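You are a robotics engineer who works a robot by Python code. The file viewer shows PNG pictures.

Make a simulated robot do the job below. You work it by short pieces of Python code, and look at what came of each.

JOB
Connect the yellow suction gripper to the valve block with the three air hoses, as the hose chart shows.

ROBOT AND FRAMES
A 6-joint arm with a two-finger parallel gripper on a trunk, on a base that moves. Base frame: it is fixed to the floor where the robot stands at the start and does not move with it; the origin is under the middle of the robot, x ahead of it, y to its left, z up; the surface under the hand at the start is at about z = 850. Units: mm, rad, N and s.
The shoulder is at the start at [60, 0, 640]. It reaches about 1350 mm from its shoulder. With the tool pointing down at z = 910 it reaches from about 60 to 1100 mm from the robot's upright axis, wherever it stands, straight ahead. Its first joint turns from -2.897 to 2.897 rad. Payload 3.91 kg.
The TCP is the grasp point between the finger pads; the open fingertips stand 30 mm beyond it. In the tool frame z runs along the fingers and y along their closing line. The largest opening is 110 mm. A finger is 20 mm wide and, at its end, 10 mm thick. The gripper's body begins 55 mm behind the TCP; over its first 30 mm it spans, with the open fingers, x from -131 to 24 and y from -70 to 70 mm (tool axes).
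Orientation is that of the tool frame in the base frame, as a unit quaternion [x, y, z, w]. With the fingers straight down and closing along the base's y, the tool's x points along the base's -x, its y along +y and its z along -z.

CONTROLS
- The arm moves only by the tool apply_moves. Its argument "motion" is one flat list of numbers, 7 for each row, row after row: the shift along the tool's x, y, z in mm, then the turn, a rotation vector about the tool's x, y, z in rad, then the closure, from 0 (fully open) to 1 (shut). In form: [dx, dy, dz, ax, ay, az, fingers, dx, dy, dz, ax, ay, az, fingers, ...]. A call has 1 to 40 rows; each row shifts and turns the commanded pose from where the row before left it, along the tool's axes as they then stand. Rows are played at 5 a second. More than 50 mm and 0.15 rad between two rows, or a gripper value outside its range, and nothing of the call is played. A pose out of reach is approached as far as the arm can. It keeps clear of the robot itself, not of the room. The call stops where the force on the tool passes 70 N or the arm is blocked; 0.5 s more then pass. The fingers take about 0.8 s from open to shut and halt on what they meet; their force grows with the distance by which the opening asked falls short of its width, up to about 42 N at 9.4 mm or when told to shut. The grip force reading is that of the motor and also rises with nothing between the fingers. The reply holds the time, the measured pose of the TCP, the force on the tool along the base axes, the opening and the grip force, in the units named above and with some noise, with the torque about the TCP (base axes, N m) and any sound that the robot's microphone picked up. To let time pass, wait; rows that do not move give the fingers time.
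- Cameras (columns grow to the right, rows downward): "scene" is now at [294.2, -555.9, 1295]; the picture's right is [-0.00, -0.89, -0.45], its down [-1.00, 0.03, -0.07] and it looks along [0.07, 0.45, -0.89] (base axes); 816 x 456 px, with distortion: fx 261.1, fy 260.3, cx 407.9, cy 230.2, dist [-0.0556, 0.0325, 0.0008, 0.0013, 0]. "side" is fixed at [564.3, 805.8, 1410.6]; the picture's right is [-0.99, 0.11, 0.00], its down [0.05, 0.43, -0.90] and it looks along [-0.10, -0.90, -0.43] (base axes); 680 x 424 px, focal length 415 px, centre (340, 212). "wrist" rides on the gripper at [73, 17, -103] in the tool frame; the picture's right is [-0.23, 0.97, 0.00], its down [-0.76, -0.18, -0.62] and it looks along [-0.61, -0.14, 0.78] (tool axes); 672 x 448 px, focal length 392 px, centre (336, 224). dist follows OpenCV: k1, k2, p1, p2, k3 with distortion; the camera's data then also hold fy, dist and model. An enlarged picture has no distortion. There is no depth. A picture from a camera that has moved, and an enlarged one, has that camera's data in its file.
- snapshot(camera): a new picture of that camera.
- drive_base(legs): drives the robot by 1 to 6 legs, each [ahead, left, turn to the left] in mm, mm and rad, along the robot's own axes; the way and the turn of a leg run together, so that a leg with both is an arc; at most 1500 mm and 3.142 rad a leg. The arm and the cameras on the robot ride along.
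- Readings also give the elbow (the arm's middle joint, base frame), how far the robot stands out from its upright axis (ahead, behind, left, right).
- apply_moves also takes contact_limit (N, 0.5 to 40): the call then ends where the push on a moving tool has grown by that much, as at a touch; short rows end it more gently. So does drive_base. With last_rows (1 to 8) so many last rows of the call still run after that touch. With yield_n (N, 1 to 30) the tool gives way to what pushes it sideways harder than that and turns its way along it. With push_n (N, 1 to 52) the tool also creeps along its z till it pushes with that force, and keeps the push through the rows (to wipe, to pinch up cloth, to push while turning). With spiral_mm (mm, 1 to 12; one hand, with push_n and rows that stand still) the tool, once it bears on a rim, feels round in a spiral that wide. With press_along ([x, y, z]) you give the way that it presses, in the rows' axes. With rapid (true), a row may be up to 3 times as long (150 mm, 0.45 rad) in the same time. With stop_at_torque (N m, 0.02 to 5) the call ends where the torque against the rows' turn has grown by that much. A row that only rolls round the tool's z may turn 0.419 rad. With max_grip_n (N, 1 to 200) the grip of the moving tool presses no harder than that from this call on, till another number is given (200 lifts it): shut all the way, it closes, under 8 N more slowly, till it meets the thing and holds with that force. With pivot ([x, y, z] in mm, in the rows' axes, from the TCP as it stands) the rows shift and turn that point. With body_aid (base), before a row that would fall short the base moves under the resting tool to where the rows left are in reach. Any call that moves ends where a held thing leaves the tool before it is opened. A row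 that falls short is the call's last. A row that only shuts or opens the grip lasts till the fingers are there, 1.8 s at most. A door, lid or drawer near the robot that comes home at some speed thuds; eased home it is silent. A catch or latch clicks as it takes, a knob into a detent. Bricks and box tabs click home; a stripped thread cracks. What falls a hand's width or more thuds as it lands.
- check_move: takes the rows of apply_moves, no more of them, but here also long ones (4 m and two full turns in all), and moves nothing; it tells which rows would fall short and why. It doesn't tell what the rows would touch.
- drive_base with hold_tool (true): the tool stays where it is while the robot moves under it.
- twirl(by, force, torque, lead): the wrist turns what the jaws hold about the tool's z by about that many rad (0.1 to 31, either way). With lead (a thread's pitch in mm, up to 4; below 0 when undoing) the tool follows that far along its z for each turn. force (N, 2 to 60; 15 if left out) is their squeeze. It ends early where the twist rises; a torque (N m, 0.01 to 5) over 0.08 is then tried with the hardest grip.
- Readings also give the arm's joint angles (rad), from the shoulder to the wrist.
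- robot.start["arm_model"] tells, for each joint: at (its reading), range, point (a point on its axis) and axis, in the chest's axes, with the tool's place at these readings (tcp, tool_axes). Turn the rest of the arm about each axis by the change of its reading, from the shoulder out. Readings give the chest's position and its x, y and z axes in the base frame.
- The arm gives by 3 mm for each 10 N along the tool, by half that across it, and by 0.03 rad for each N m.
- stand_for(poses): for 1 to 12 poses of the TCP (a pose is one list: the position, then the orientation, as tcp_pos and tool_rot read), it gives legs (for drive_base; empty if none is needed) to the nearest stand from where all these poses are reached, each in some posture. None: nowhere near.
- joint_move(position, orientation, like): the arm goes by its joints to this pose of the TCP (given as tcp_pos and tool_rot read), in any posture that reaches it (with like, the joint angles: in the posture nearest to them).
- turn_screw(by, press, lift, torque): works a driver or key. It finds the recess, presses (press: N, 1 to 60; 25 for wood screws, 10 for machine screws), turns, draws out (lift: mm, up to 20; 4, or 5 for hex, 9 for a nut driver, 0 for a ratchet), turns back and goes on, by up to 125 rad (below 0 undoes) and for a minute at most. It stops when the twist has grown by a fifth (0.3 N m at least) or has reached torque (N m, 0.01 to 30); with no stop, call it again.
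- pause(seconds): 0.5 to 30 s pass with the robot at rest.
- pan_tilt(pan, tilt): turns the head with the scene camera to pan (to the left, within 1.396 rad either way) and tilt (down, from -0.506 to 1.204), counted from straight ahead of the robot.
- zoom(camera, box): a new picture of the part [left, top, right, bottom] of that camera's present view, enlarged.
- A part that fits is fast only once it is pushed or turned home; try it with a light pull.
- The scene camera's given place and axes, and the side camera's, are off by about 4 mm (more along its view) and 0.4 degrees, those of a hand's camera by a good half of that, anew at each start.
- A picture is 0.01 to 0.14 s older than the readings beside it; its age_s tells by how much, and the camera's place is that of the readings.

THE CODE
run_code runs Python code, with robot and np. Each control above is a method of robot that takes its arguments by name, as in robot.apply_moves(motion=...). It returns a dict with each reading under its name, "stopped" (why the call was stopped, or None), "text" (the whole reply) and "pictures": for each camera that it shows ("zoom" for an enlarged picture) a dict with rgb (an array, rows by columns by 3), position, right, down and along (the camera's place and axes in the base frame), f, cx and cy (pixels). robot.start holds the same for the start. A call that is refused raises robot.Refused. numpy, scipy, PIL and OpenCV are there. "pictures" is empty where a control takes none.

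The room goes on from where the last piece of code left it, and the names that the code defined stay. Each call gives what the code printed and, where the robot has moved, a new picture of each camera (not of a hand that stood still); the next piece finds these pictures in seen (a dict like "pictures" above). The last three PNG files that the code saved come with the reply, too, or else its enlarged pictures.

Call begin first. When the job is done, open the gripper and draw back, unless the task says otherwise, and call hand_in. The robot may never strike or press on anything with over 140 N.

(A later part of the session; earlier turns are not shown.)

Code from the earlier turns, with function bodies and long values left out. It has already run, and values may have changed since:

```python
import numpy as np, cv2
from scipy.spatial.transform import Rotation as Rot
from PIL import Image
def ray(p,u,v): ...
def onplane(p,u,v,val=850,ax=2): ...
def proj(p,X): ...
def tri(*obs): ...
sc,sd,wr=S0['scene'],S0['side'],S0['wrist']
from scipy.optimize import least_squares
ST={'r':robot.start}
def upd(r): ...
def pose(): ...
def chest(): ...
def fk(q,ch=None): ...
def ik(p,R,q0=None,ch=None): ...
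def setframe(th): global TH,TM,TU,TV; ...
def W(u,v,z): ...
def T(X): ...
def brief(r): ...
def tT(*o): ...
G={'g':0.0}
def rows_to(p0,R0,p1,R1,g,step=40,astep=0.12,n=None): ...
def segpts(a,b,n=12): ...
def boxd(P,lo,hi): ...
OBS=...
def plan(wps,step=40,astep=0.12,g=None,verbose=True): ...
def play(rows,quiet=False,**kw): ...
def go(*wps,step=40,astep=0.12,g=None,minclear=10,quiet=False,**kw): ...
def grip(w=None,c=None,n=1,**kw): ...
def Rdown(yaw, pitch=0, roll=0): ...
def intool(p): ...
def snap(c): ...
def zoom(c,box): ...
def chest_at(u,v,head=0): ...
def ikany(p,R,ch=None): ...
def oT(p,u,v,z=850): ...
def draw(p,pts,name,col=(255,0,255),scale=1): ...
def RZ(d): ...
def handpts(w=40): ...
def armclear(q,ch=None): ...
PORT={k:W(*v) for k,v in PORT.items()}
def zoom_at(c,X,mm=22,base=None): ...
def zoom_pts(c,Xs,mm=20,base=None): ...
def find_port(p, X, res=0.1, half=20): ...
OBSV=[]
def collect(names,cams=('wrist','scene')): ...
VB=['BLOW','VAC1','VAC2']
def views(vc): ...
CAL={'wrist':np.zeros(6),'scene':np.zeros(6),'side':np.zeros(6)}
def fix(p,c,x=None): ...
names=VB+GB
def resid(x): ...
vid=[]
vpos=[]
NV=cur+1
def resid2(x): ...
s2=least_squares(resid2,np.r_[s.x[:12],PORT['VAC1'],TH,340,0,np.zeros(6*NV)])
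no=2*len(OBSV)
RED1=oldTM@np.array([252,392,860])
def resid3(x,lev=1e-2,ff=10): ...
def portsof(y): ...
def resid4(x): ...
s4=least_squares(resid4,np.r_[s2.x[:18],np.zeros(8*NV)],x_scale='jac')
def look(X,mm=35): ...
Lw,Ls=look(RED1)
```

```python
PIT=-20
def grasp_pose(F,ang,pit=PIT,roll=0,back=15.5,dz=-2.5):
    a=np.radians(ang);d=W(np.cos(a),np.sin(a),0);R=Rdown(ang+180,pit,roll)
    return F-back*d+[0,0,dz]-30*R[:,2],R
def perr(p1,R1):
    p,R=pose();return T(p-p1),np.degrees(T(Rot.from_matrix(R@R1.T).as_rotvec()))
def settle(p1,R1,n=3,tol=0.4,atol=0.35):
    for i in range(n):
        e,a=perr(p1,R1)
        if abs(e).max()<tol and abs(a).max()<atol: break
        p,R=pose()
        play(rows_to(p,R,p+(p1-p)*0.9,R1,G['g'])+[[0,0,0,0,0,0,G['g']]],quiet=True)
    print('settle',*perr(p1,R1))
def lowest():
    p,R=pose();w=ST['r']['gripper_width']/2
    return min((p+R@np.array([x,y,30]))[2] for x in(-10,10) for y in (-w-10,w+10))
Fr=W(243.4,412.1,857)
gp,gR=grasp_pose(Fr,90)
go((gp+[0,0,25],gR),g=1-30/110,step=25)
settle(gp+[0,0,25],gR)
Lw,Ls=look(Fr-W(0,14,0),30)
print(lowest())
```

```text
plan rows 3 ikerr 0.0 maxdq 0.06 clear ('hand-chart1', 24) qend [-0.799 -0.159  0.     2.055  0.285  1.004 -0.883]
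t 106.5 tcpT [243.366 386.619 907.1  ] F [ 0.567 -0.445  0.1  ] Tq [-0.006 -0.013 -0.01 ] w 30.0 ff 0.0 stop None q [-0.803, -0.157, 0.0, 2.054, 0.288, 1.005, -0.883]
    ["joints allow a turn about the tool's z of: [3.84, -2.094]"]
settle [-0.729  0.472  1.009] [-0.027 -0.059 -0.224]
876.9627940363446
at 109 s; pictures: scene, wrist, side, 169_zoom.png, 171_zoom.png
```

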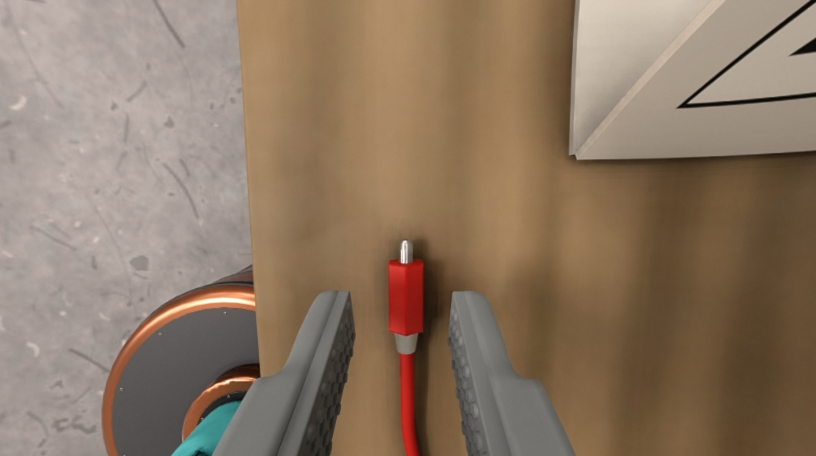

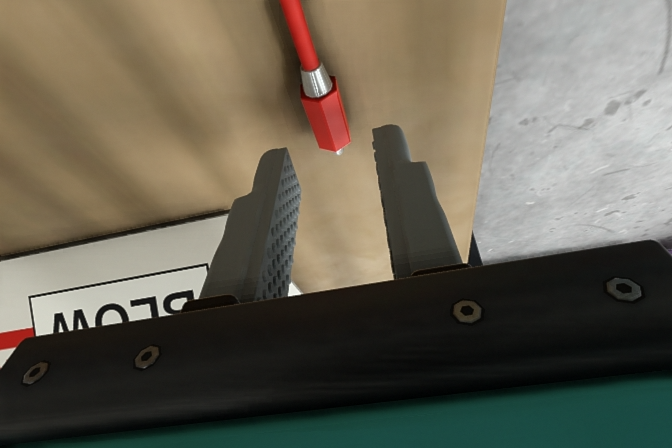

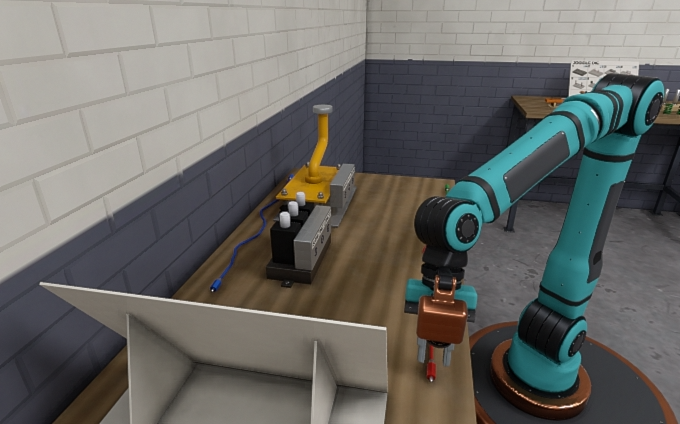

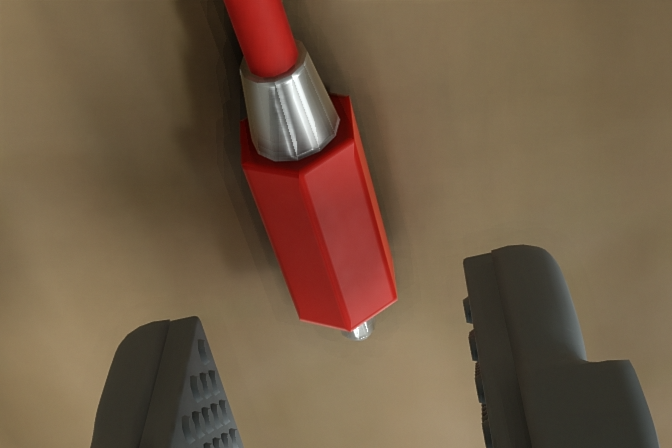

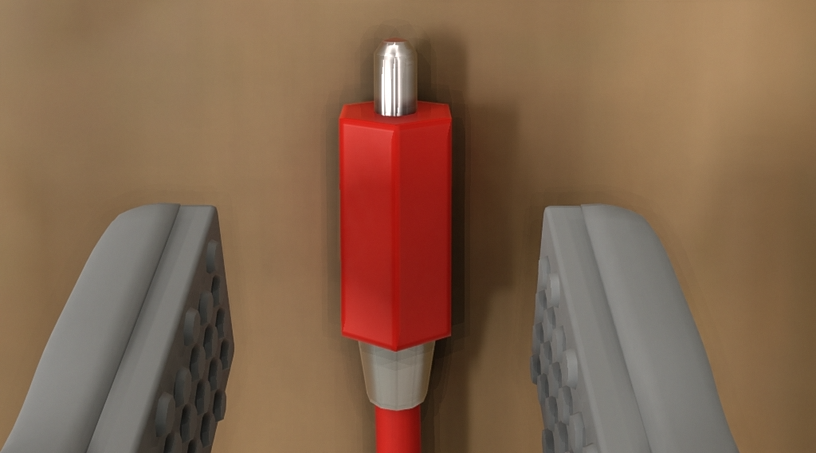

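```python
PL=28.0;PA=7.0
def pv(n,L=PL,A=PA):
    if n=='ball': return np.array([7.2,0,0])
    x=0 if n[0]=='f' else -L;k=n[1:]
    y,z={'T':(0,1.1547),'UL':(1,.57735),'UR':(-1,.57735),'LL':(1,-.57735),'LR':(-1,-.57735),'B':(0,-1.1547)}[k]
    return np.array([x,y*A,z*A])
def fitplug(obs,F0,ang,free=False):
    R0=TM@RZ(ang)
    def f(x):
        R=R0@Rot.from_rotvec(x[3:6]).as_matrix();r=[]
        for p,d in obs:
            for n,uv in d.items():
                X=x[:3]+R@pv(n,x[6],x[7]);r+=list((proj(p,X)-uv)*((X-p['position'])@p['along'])/p['f'])
        return np.r_[r,(x[6]-PL)*(0.01 if free else 10),(x[7]-PA)*(0.01 if free else 10)]
    s=least_squares(f,np.r_[F0,0,0,0,PL,PA]);R=R0@Rot.from_rotvec(s.x[3:6]).as_matrix()
    print('F',T(s.x[:3]),'yaw,pitch,roll',Rot.from_matrix(TM.T@R).as_euler('ZYX',degrees=True),'L,A',s.x[6:],'rms',np.sqrt(np.mean(s.fun**2)).round(2))
    return s.x[:3],R
ds={'fT':(396,123),'fUL':(339,120),'fUR':(452,118),'rT':(397,351),'rUL':(342,335),'rUR':(451,335)}
dw={'fT':(349,331),'fUL':(398,298),'fUR':(299,319),'rT':(301,174),'rUL':(356,139),'rUR':(243,167),'rLL':(350,96),'rLR':(240,122)}
F_,R_=fitplug([(Ls,ds),(Lw,dw)],Fr,90,True)
fitplug([(Ls,ds)],Fr,90);fitplug([(Lw,dw)],Fr,90)
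r=go((gp+[0,0,8],gR),step=10)
r=go((gp+[0,0,-7],gR),step=1.0,contact_limit=3)
print(lowest())
```

```text
F [243.95 412.1  856.  ] yaw,pitch,roll [89.933  0.246 -0.953] L,A [27.901  6.97 ] rms 0.29
F [243.283 411.502 853.967] yaw,pitch,roll [90.046  2.212  1.055] L,A [28.     7.001] rms 0.09
F [244.438 412.42  855.667] yaw,pitch,roll [89.538  0.231 -0.69 ] L,A [28.     7.002] rms 0.08
plan rows 2 ikerr 0.0 maxdq 0.03 clear ('hand-chart1', 23) qend [-0.8   -0.153  0.     2.083  0.291  0.97  -0.894]
t 109.5 tcpT [242.601 385.104 890.4  ] F [ 0.22  -0.349 -0.7  ] Tq [-0.022  0.003 -0.01 ] w 30.0 ff 0.1 stop None q [-0.806, -0.152, 0.0, 2.08, 0.284, 0.972, -0.887]
    ["joints allow a turn about the tool's z of: [3.84, -2.094]"]
plan rows 15 ikerr 0.0 maxdq 0.03 clear ('hand-chart1', 23) qend [-0.8   -0.145  0.     2.104  0.297  0.942 -0.904]
t 112.2 tcpT [241.409 387.449 881.6  ] F [0.195 1.327 1.6  ] Tq [ 0.025  0.019 -0.01 ] w 30.0 ff 0.1 stop stopped in row 11: the force on the tool changed by as much as was asked; the commanded pose now lies on the row's line, as far along as the tool got q [-0.806, -0.145, 0.0, 2.091, 0.288, 0.956, -0.895]
    ["joints allow a turn about the tool's z of: [3.84, -2.094]", "stopped in row 11: the force on the tool changed by as much as was asked; the commanded pose now lies on the row's line, as far along as the tool got"]
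849.9765170612542
at 112 s; pictures: scene, wrist, side
```

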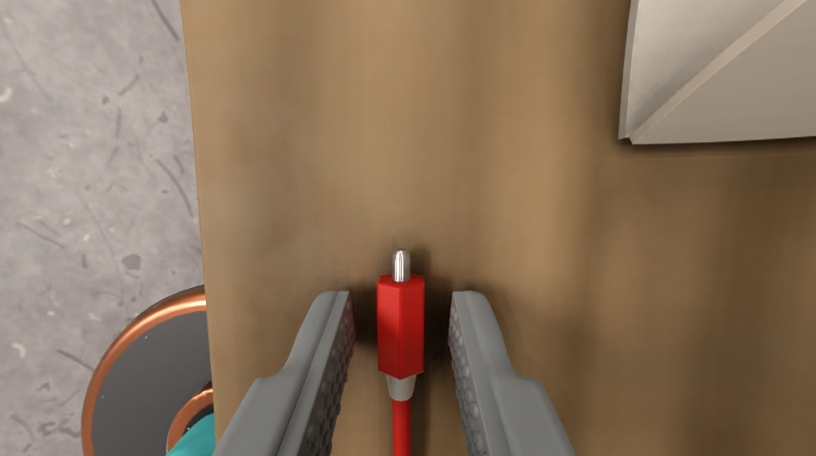

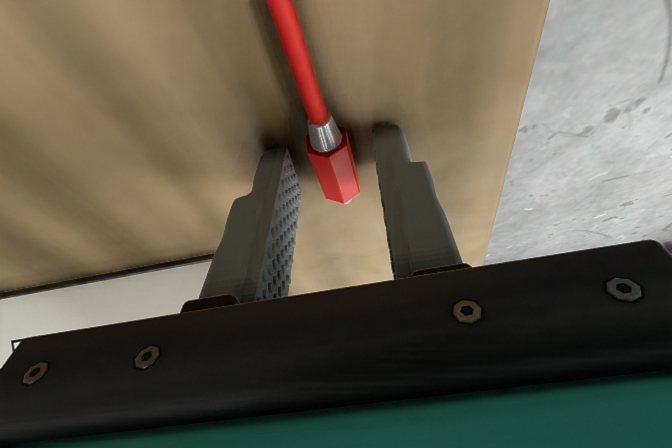

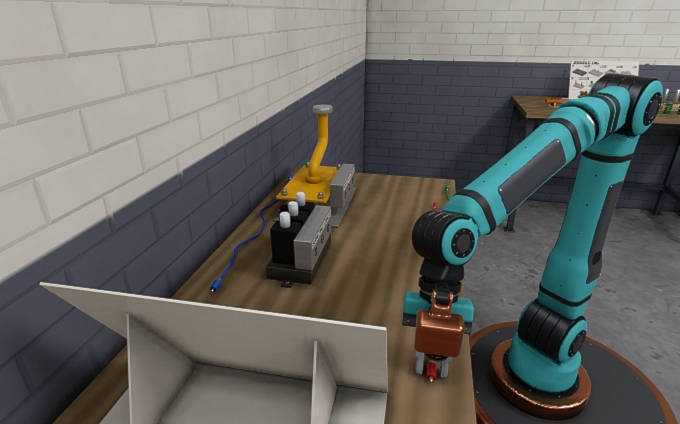

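```python
def shift(d,n=1,quiet=True,**kw):
    p,R=pose();return play(rows_to(p,R,p+np.array(d,float),R,G['g'],n=n),quiet=quiet,**kw)
shift([0,0,1.0],quiet=False);print(lowest())
grip(w=18,quiet=True);grip(c=1.0,n=1)
shift([0,0,50],n=5,quiet=False)
p,R=pose()
Lw,Ls=look(p+R@np.array([-2,0,27]),26)
```

```text
t 112.7 tcpT [241.282 387.196 882.1  ] F [0.001 0.316 0.4  ] Tq [ 0.003 -0.009 -0.02 ] w 30.0 ff 0.1 stop None q [-0.806, -0.147, 0.0, 2.091, 0.288, 0.958, -0.894]
    ["joints allow a turn about the tool's z of: [3.84, -2.094]"]
850.446319394106
t 114.0 tcpT [244.318 387.248 882.1  ] F [-0.191 -0.379 -0.7  ] Tq [ 0.003 -0.009  0.01 ] w 14.2 ff 41.9 stop None q [-0.806, -0.145, 0.0, 2.089, 0.284, 0.958, -0.881]
    ['mean force: [0.1, -0.16, 0.32]', "joints allow a turn about the tool's z of: [3.84, -2.094]"]
t 115.6 tcpT [244.314 386.299 932.2  ] F [-0.002 -0.632  0.4  ] Tq [ 0.016 -0.016 -0.03 ] w 14.2 ff 41.9 stop None q [-0.806, -0.168, 0.0, 2.014, 0.269, 1.052, -0.852]
    ["joints allow a turn about the tool's z of: [3.84, -2.094]"]
at 116 s; pictures: scene, wrist, side, 182_zoom.png, 184_zoom.png
```

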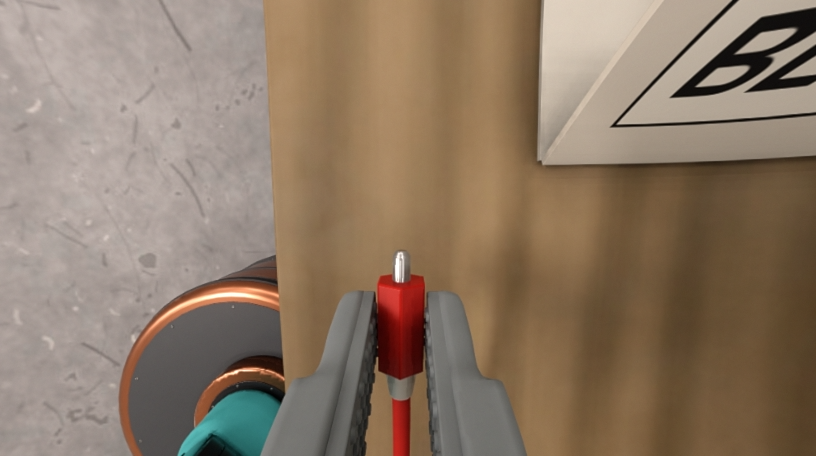

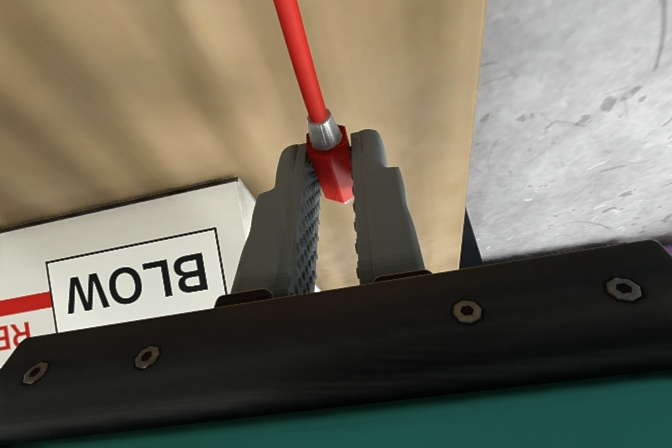

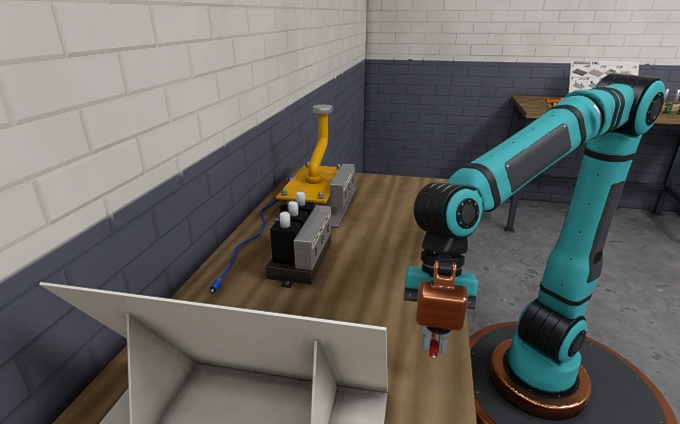

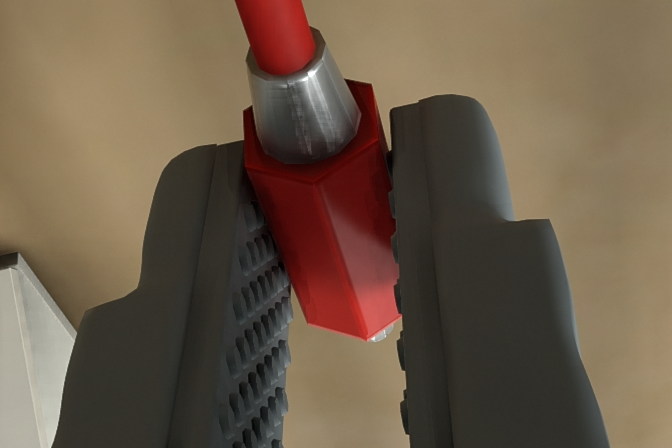

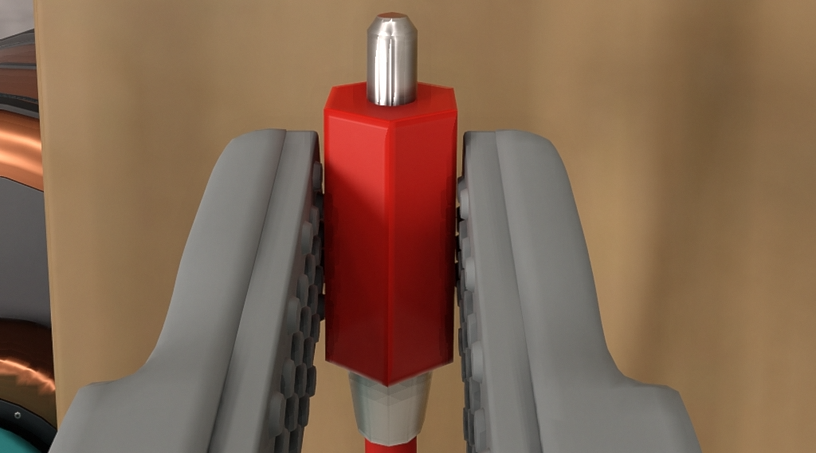

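```python
ds={'fT':(390,124),'fUL':(323,111),'fUR':(457,113),'fLL':(332,87),'fLR':(454,88),'rT':(388,386),'rUL':(326,360),'rUR':(452,361)}
dw={'fT':(366,340),'fUR':(308,323),'rT':(316,182),'rUR':(246,168),'rLR':(244,108),'rLL':(372,83),'rUL':(381,139)}
def inhand(F,Rp):
    p,R=pose();f=R.T@(F-p);d=R.T@Rp[:,0]
    print('in hand: F',f,'dir',d,'pitch',np.degrees(np.arctan2(d[2],-d[0])).round(1));return f,d
p,R=pose();F0=p+R@np.array([-15,0,33])
inhand(*fitplug([(Ls,ds)],F0,90));inhand(*fitplug([(Lw,dw)],F0,90))
F_,R_=fitplug([(Ls,ds),(Lw,dw)],F0,90);hf,hd=inhand(F_,R_)
o,d=ray(Ls,392,16);A_=np.c_[d,-R_[:,0]];print('stem length',np.linalg.lstsq(A_,F_-o,rcond=None)[0])
def port_pose(k,gap,hf,hd,off=(0,0)):
    # gap: distance from plug body front to the port face
    pit=-np.degrees(np.arctan2(hd[2],-hd[0]));R=Rdown(180,pit)
    return PORT[k]+W(-gap,off[0],off[1])-R@hf,R
hf[1]=0
pp,pR=port_pose('BLOW',40,hf,hd);print(T(pp))
r=go((W(290,350,950),Rdown(255,-20)),(W(380,220,950),Rdown(215,-20)),(pp+W(-25,0,3),pR),(pp,pR),step=20,astep=0.08)
```

```text
F [244.321 411.045 906.331] yaw,pitch,roll [89.258 -1.113  0.306] L,A [28.001  6.997] rms 0.07
in hand: F [-14.632   0.467  32.513] dir [-0.948 -0.006  0.319] pitch 18.6
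F [243.293 410.007 907.436] yaw,pitch,roll [88.965 -0.398 -0.104] L,A [28.     6.999] rms 0.09
in hand: F [-14.022   1.488  31.121] dir [-0.944 -0.012  0.331] pitch 19.3
F [244.06  411.211 906.572] yaw,pitch,roll [88.629 -1.13   0.195] L,A [27.999  6.995] rms 0.32
in hand: F [-14.868   0.729  32.342] dir [-0.948 -0.017  0.319] pitch 18.6
stem length [79.071  9.146]
[449.636 147.812 940.64 ]
plan rows 23 ikerr 0.0 maxdq 0.12 clear ('hand-valve', 30) qend [-0.356 -0.132  0.     1.968 -0.133  1.004  0.424]
t 121.1 tcpT [450.074 149.333 939.8  ] F [-0.47   1.109  0.6  ] Tq [-0.022  0.035  0.01 ] w 14.2 ff 41.7 stop None q [-0.363, -0.134, 0.0, 1.967, -0.138, 1.004, 0.426]
    ["joints allow a turn about the tool's z of: [2.443, -3.316]"]
at 121 s; pictures: scene, wrist, side
```

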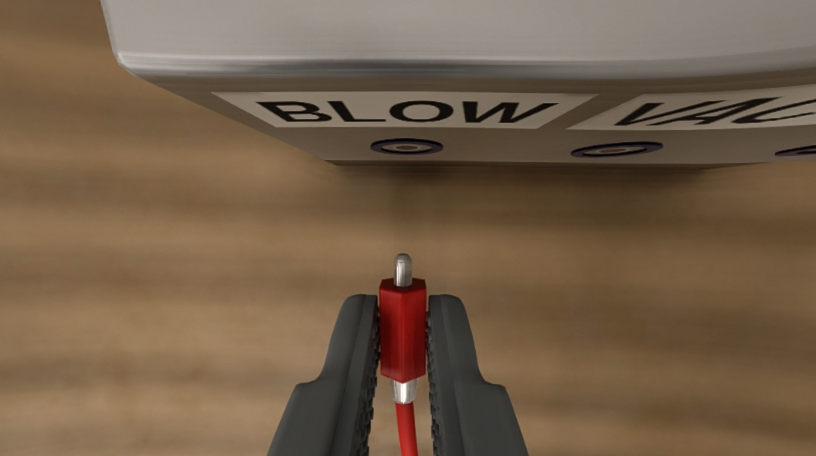

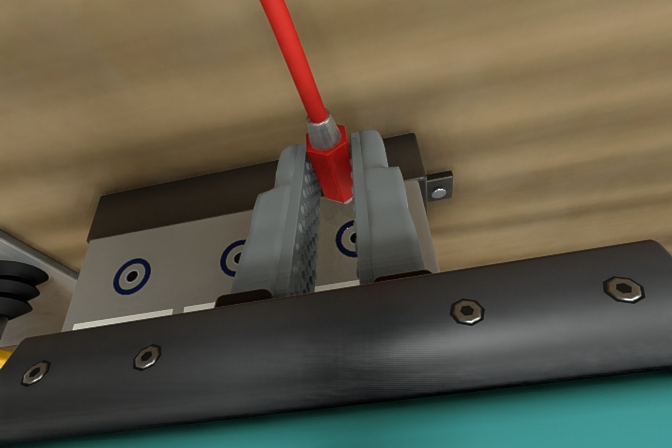

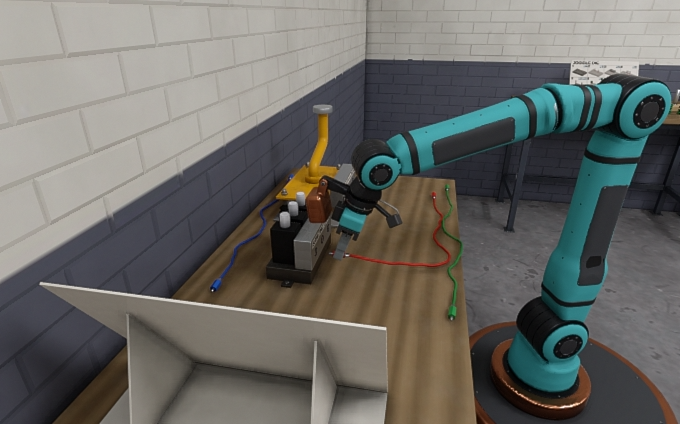

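```python
upd(robot.pause(seconds=0.5))
Zs=fix(zoom('scene',[290,130,530,300]),'scene')
Zw=fix(zoom('wrist',[90,110,400,310]),'wrist')
Zd=zoom('side',[285,205,398,276])
for k in VB:
    f=find_port(Zw,PORT[k]);print(k,proj(Zw,PORT[k]),f,proj(Zd,PORT[k]))
p,R=pose();tip=p+R@(hf+9.2*hd)
print('pred scene port',proj(Zs,PORT['BLOW']),'tip',proj(Zs,tip),'side tip',proj(Zd,tip),T(tip))
```

```text
BLOW [578.626 289.748] None [180.423 287.85 ]
VAC1 [326.119 332.585] None [219.196 213.315]
VAC2 [ 93.183 372.103] (array([ 91.393, 367.029]), np.float64(6.310858337763247)) [254.103 146.212]
pred scene port [398.194  48.419] tip [383.28  320.435] side tip [255.969 300.094] [483.66  149.317 913.989]
at 122 s; pictures: scene, wrist, side, 189_zoom.png, 190_zoom.png, 191_zoom.png
```

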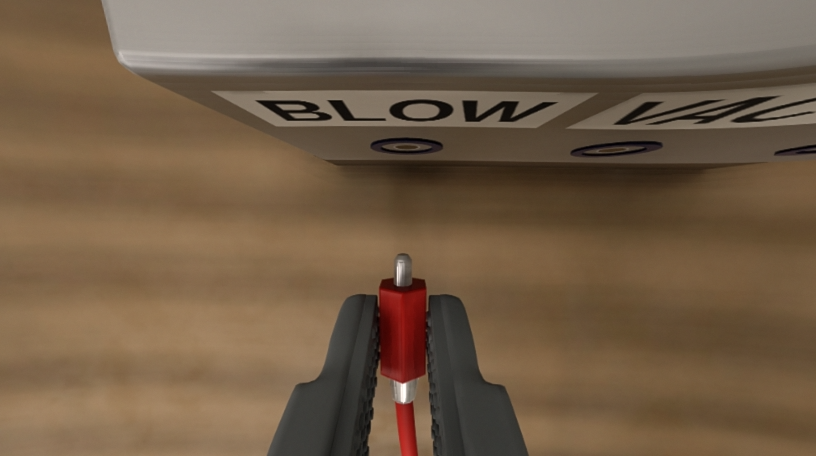

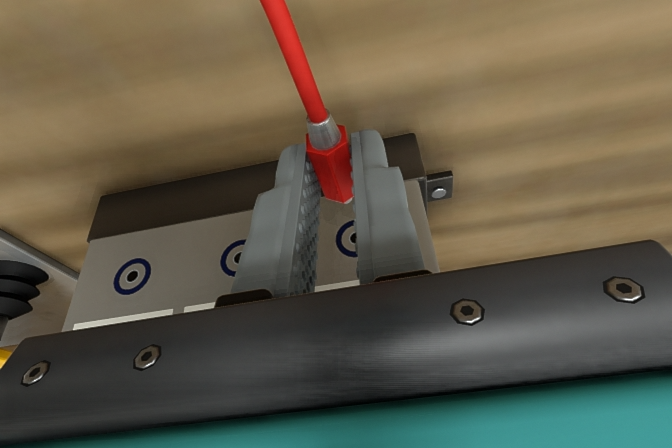

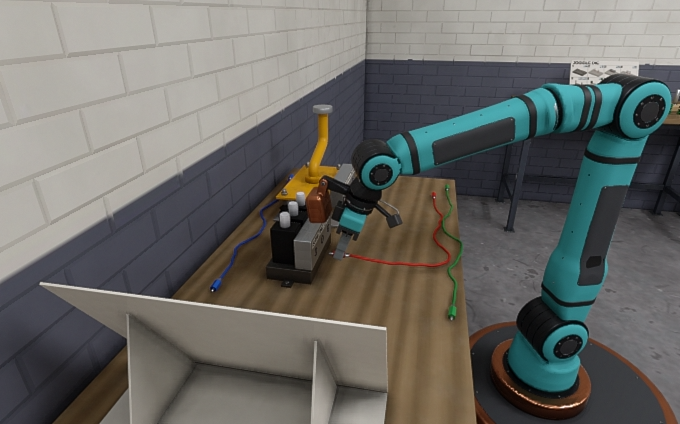

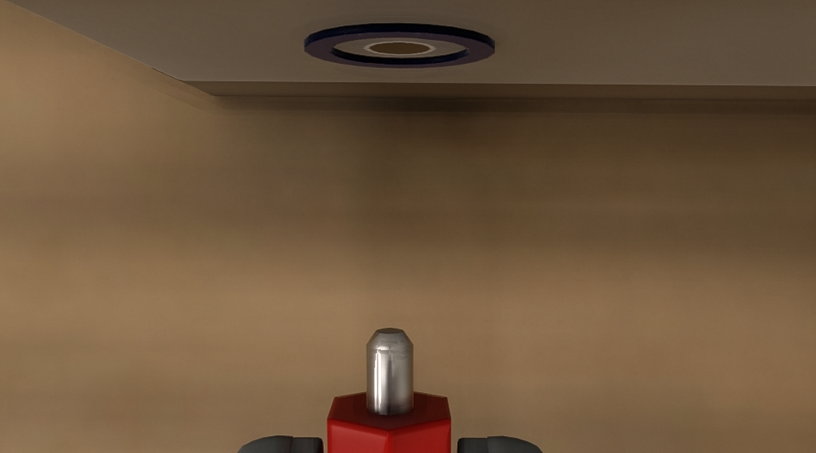

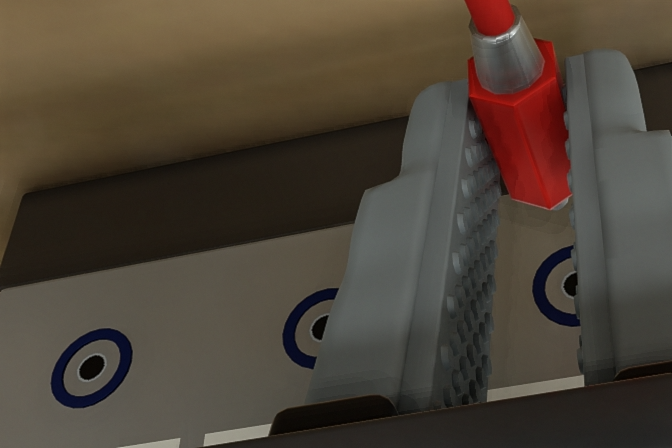

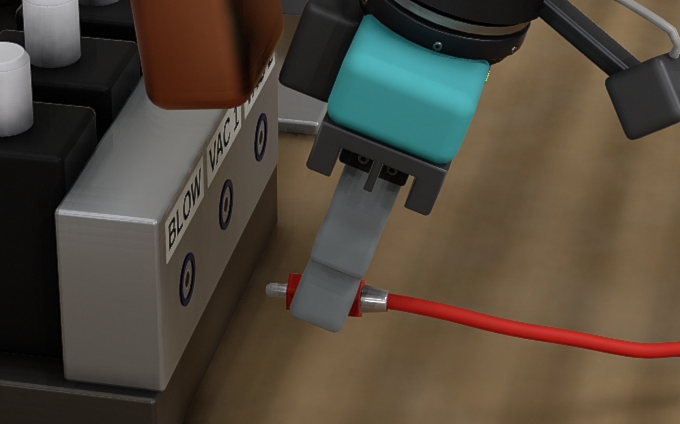

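```python
def tipnow():
    p,R=pose();return p+R@(hf+9.2*hd)
def relport(k): return T(tipnow()-PORT[k])
def axis_err():
    p,R=pose();d=T(R@hd);return np.degrees([np.arctan2(d[1],d[0]),np.arcsin(d[2])])
shift(W(26,-0.9,0.7),n=8,quiet=False)
upd(robot.pause(seconds=0.5))
print(relport('BLOW'),axis_err())
def sidezoom(X):
    a=proj(sd,X);return zoom('side',[a[0]-50,a[1]-35,a[0]+63,a[1]+36])
def crop(p,c,h,name,s=4):
    x,y=int(round(c[0])),int(round(c[1]));im=p['rgb'][max(0,y-h):y+h,max(0,x-int(h*1.5)):x+int(h*1.5)]
    Image.fromarray(cv2.resize(im,None,fx=s,fy=s,interpolation=cv2.INTER_CUBIC)).save(name);print(name,'origin',max(0,x-int(h*1.5)),max(0,y-h),'scale',s)
Zd=sidezoom(PORT['BLOW']);crop(Zd,proj(Zd,PORT['BLOW'])+[20,-8],50,'s.png',5)
```

```text
t 123.6 tcpT [475.241 148.033 940.3  ] F [ 0.35   0.536 -0.5  ] Tq [0.016 0.016 0.02 ] w 14.2 ff 41.4 stop None q [-0.346, -0.094, 0.0, 1.929, -0.131, 1.0, 0.405]
    ["joints allow a turn about the tool's z of: [2.618, -3.316]"]
[-5.287  0.278 -0.07 ] [-0.632  0.29 ]
s.png origin 246 151 scale 5
at 124 s; pictures: scene, wrist, side, s.png
```

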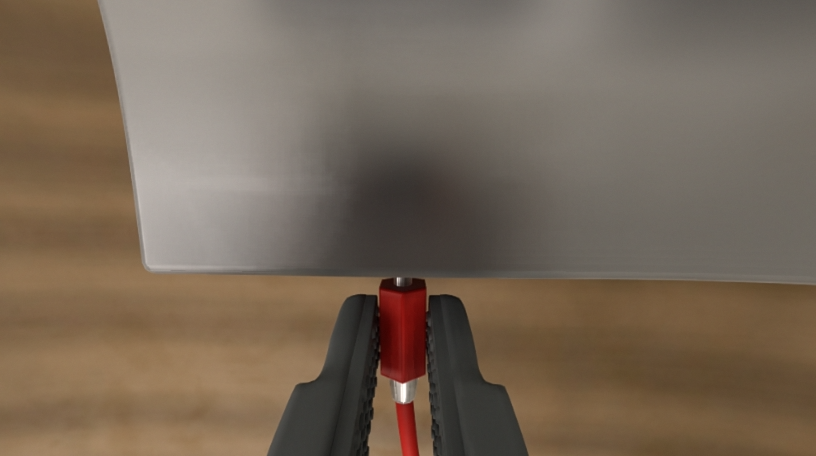

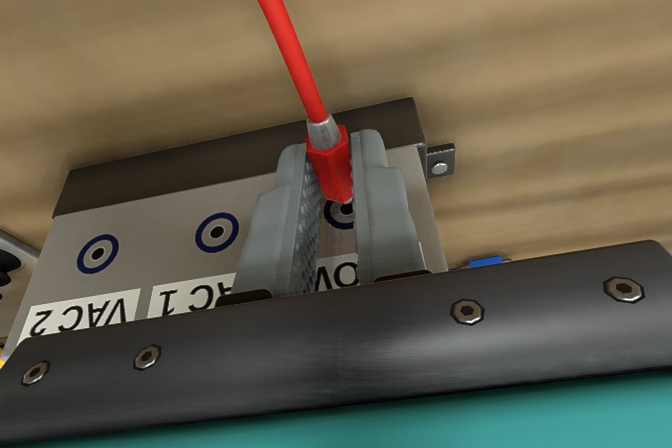

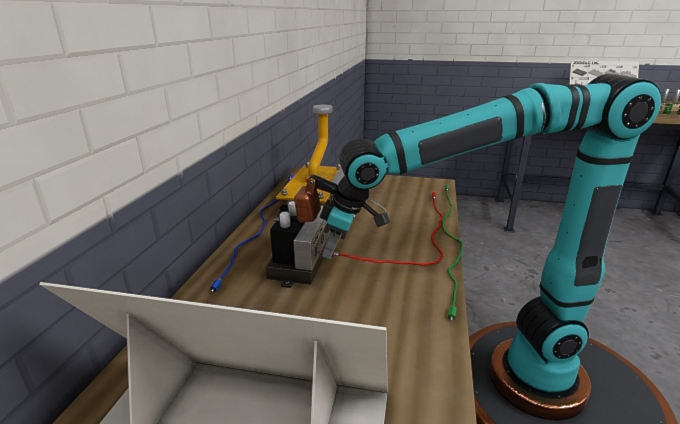

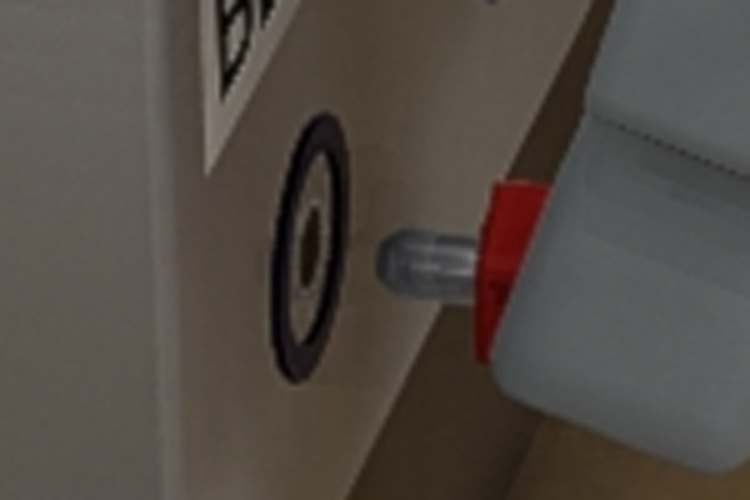

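```python
def rep(k,r):
    mf=[l for l in r['text'].split('\n') if l.startswith('mean force')]
    F=T(eval(mf[0].split(':')[1])) if mf else T(r['wrist_force'])
    ex=[l for l in r['text'].split('\n') if l.split(':')[0] not in ('time','tcp_pos','tool_rot','wrist_force','wrist_torque','gripper_width','finger_force','joint angles','elbow','robot x, y, heading','stands out','chest position','chest axes','head pan, tilt','mean force') and not l.startswith('joints allow')]
    print('rel',relport(k).round(1),'F',F.round(1),'w',r['gripper_width'],[e[:200] for e in ex]);return F
def step(k,d,lim=10,n=2):
    p,R=pose();rows=rows_to(p,R,p+W(*d),R,G['g'],n=n)+[[0,0,0,0,0,0,G['g']]]*3
    r=upd(robot.apply_moves(motion=[float(x) for row in rows for x in row],contact_limit=lim));F=rep(k,r);return r,F
r,F=step('BLOW',(3,0,0.4))
for i in range(6):
    r,F=step('BLOW',(2,0,0))
    if r['stopped'] or F[0]<-8: break
Zd=sidezoom(PORT['BLOW']);crop(Zd,proj(Zd,PORT['BLOW'])+[20,-8],50,'s.png',5)
```

```text
rel [-1.6 -0.2  0.5] F [ 0.1 -0.1 -0.2] w 14.2 []
rel [ 1.2  0.5 -0.9] F [ 0.4  0.1 -0.4] w 14.2 []
rel [ 2.4  0.6 -1. ] F [-1.8 -1.7 -2.1] w 14.2 []
rel [3.3 0.2 0.7] F [-3.8 -2.2 -2.4] w 14.2 []
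rel [ 4.5  0.3 -1.1] F [-6.6 -1.9 -2.3] w 14.2 []
rel [ 4.9  0.3 -0.3] F [-9.7 -1.9 -1.7] w 14.2 []
s.png origin 246 151 scale 5
at 132 s; pictures: scene, wrist, side, s.png
```

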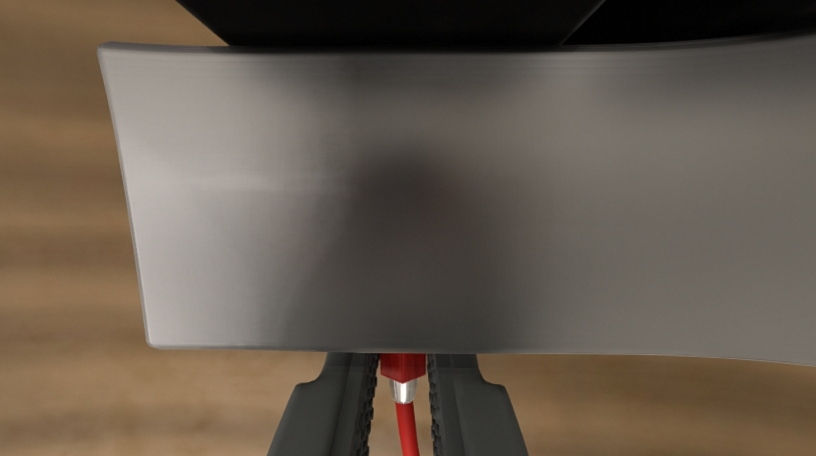

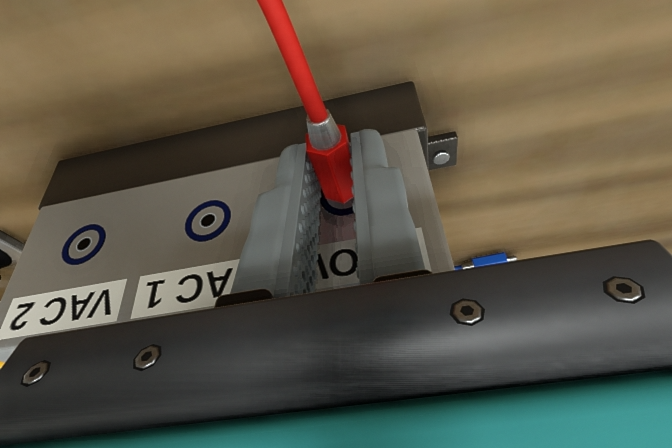

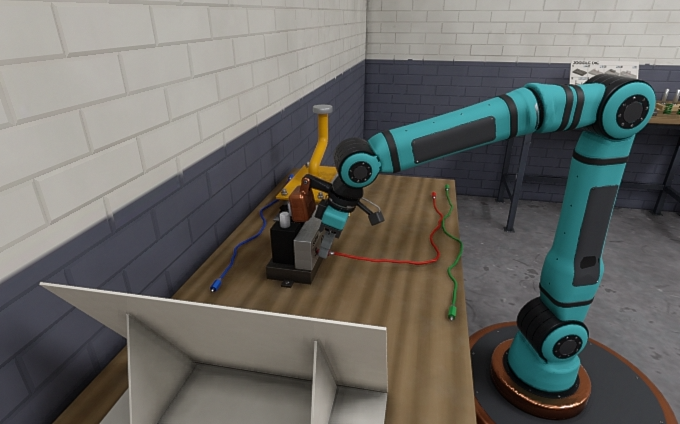

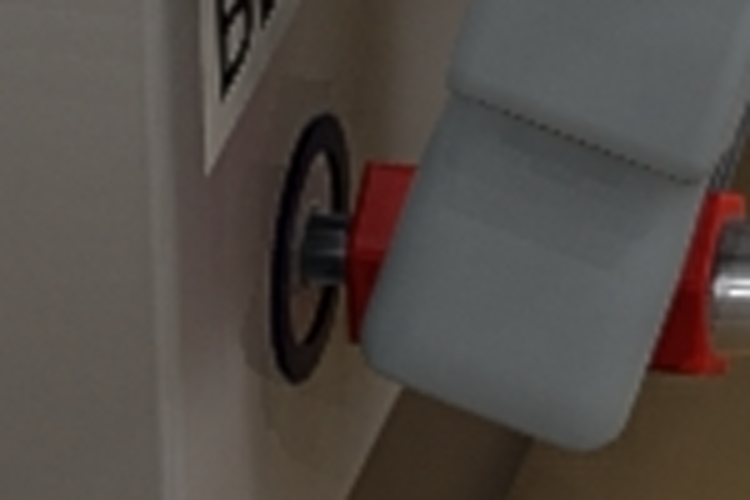

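```python
for i in range(7):
    r,F=step('BLOW',(1.5,-0.3 if i==0 else 0,-0.3 if i==0 else 0),lim=12)
    if r['stopped'] or F[0]<-22: break
Zd=sidezoom(PORT['BLOW']);crop(Zd,proj(Zd,PORT['BLOW'])+[20,-8],50,'s.png',5)
```

```text
rel [ 5.8 -1.1  0.2] F [-12.4  -2.    0.5] w 14.2 []
rel [9.7 0.  0.3] F [-9.9 -2.7  0.8] w 14.2 ['heard: snap']
rel [10.1  0.   0.3] F [-9.9 -0.4  1.1] w 14.2 []
rel [11.  -0.1 -1.2] F [-13.6  -0.6  -1.8] w 14.2 []
rel [11.  -0.2 -1.3] F [-19.8  -0.5  -2.4] w 14.2 []
rel [11.  -0.1 -1.3] F [-24.5  -0.7  -3. ] w 14.2 []
s.png origin 246 151 scale 5
at 139 s; pictures: scene, wrist, side, s.png
```

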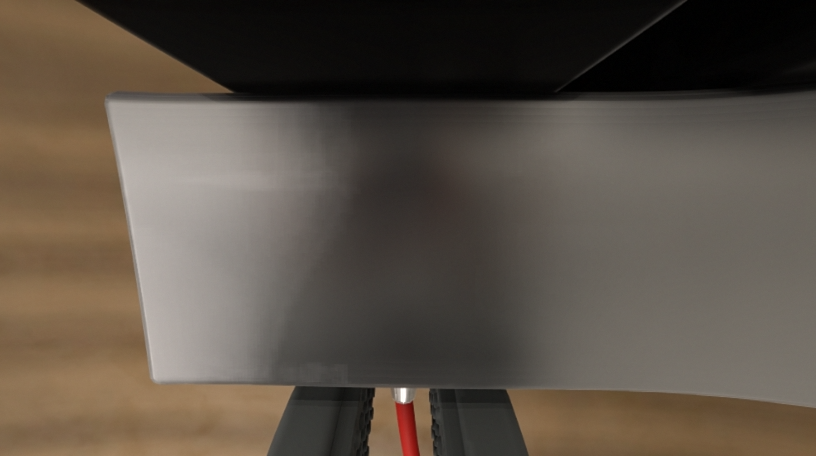

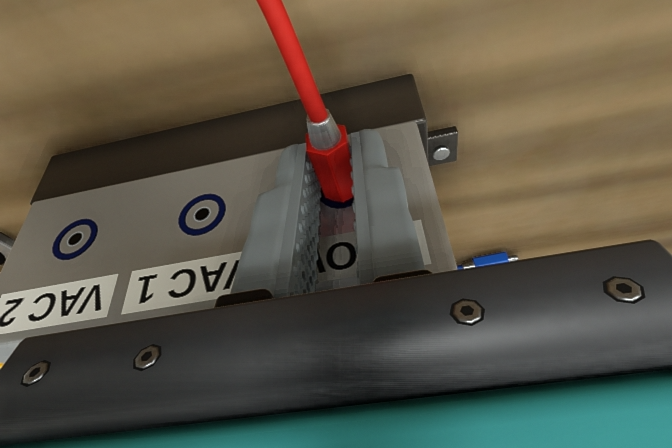

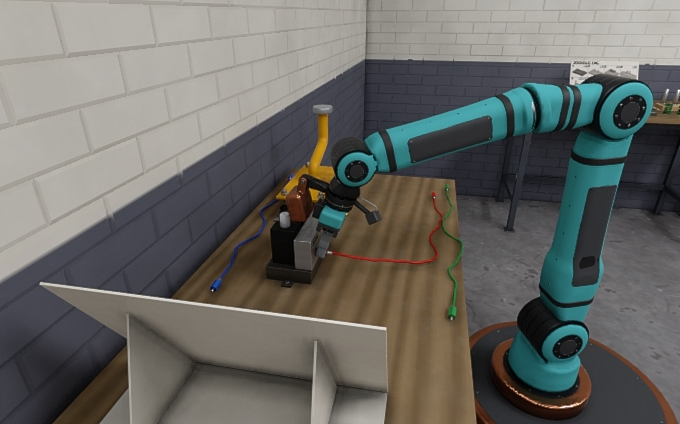

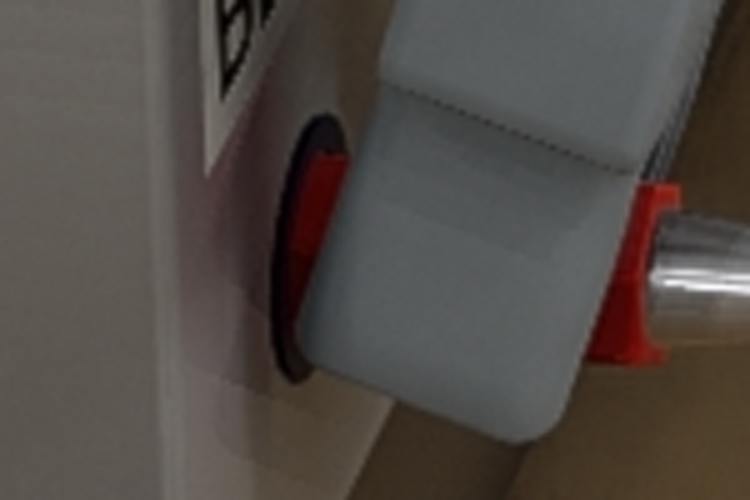

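```python
def tug(k,F):
    for i in range(14):
        d=-2.0 if F[0]<-8 else -1.0
        r,F=step(k,(d,0,0),lim=15)
        if F[0]>5 or relport(k)[0]<6.5: break
    held=F[0]>5 and relport(k)[0]>7.5
    print('HELD' if held else 'NOT HELD')
    if held: r,F=step(k,(F[0]/3.2,0,0),lim=15)
    return held
held=tug('BLOW',F)
```

```text
rel [11.1 -0.1 -1.3] F [-21.5  -0.4  -2.8] w 14.2 []
rel [11.  -0.1 -1.2] F [-12.4   0.   -1.8] w 14.2 []
rel [11.  -0.1 -1.2] F [-4.3  0.5 -1.2] w 14.2 []
rel [11.  -0.  -1.2] F [-0.1  1.2 -2.5] w 14.2 []
rel [11.  -0.1 -1.1] F [ 7.9  2.5 -2. ] w 14.2 []
HELD
rel [11.1 -0.1 -1.1] F [-1.8  1.6 -1.9] w 14.2 []
at 146 s; pictures: scene, wrist, side
```

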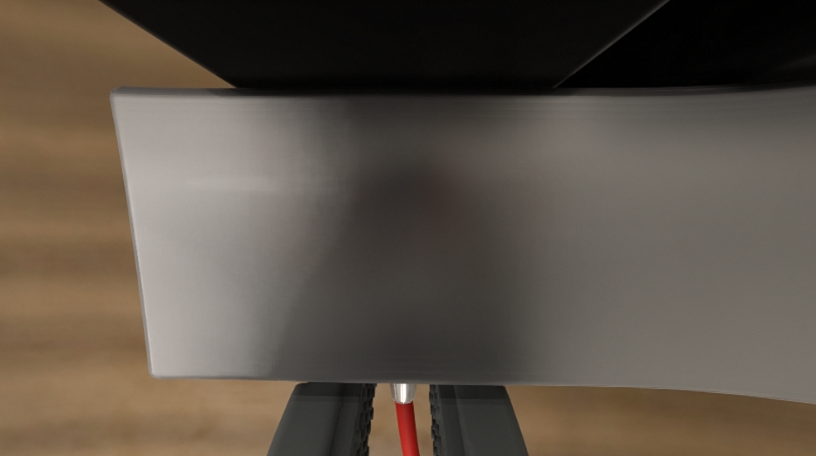

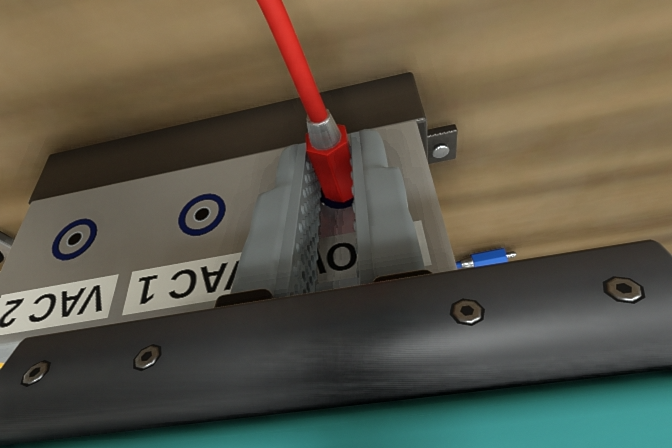

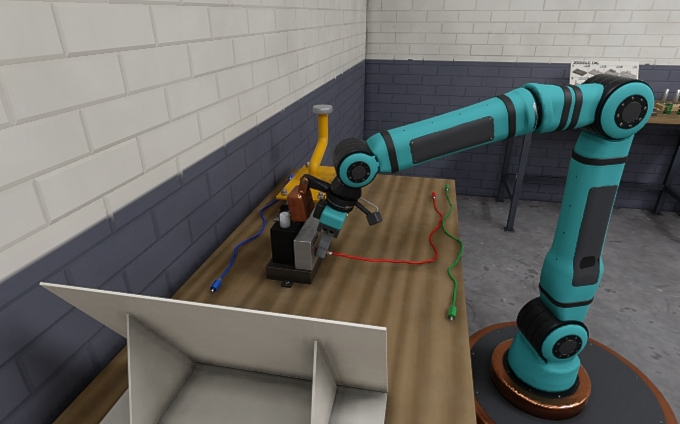

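```python
def letgo():
    grip(w=28,n=2,quiet=True);p,R=pose()
    go((p-30*R[:,2]+W(-4,0,0),R),(p-90*R[:,2]+W(-15,0,0),R),step=15,quiet=True)
letgo()
go((W(380,-120,1130),Rdown(180,-22)),g=0.0)
B1=fix(snap('scene'),'scene')
Zd=zoom('side',[300,165,500,335])
```

```text
plan rows 8 ikerr 0.0 maxdq 0.11 clear ('hand-sil', 110) qend [ 0.228 -0.313  0.     1.779  0.086  1.3   -0.222]
t 152.9 tcpT [ 380.117 -118.968 1129.3  ] F [-0.161 -0.79   0.7  ] Tq [-0.044 -0.025  0.01 ] w 109.8 ff 0.0 stop None q [0.213, -0.314, 0.0, 1.778, 0.075, 1.302, -0.211]
    ["joints allow a turn about the tool's z of: [3.142, -2.793]"]
at 153 s; pictures: scene, wrist, side, 224_zoom.png
```

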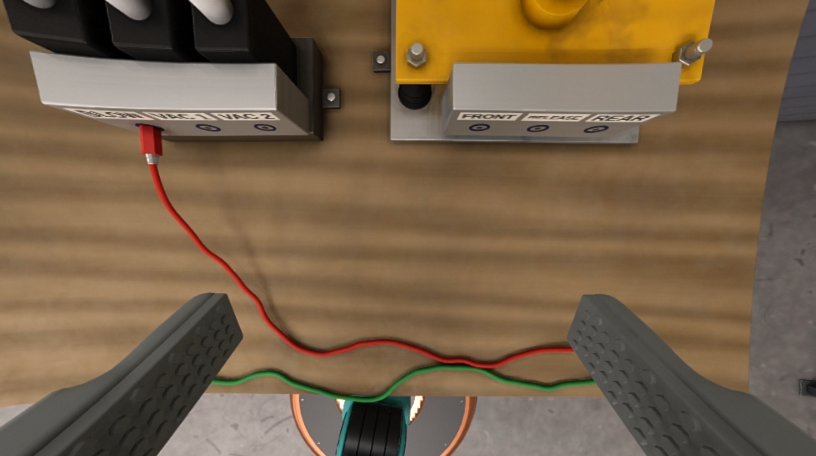

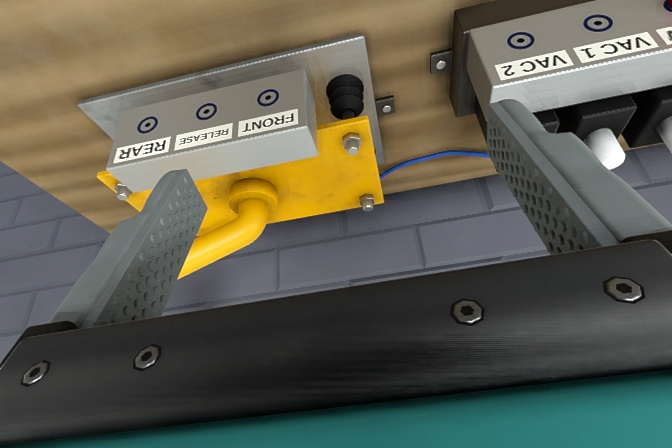

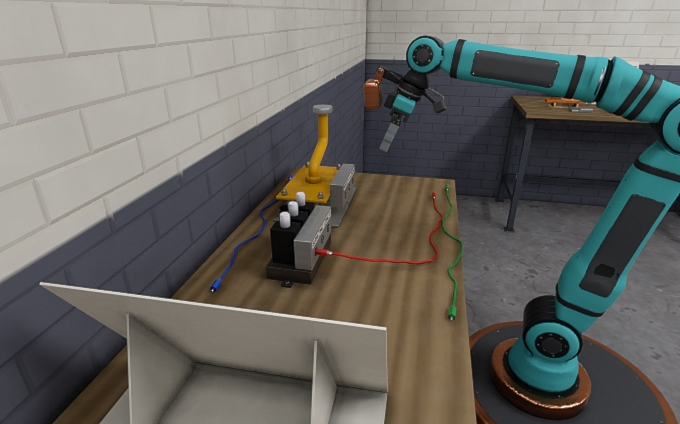

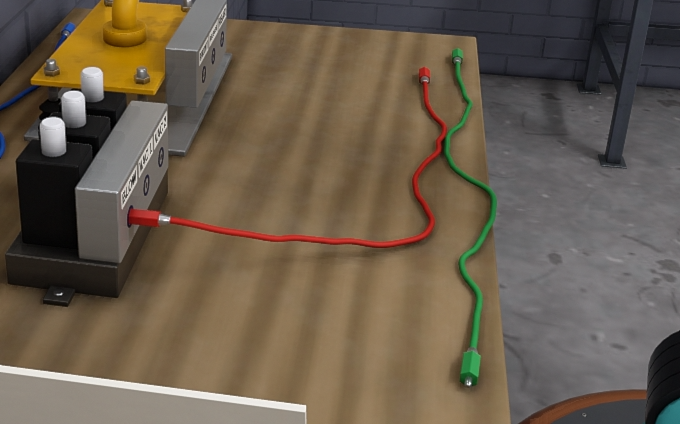

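```python
o,d=ray(Zd,424,74);RED2=o+d*(857-o[2])/d[2];print(T(RED2))
gp,gR=grasp_pose(RED2+W(0,-14,0),-90)
go((W(300,-280,1060),Rdown(135,-20)),(gp+[0,0,70],gR),g=1-34/110)
Lw,Ls=look(RED2,40)
```

```text
[ 245.479 -402.791  857.   ]
plan rows 14 ikerr 0.0 maxdq 0.11 clear ('hand-table', 145) qend [ 0.718 -0.251  0.     2.054 -0.291  1.125  0.963]
t 156.4 tcpT [ 244.541 -387.802  952.2  ] F [-0.065 -0.442  0.7  ] Tq [-0.016 -0.016 -0.03 ] w 33.6 ff 0.1 stop None q [0.712, -0.264, 0.0, 2.061, -0.29, 1.131, 0.976]
    ["joints allow a turn about the tool's z of: [1.92, -3.84]"]
at 157 s; pictures: scene, wrist, side, 229_zoom.png, 231_zoom.png
```

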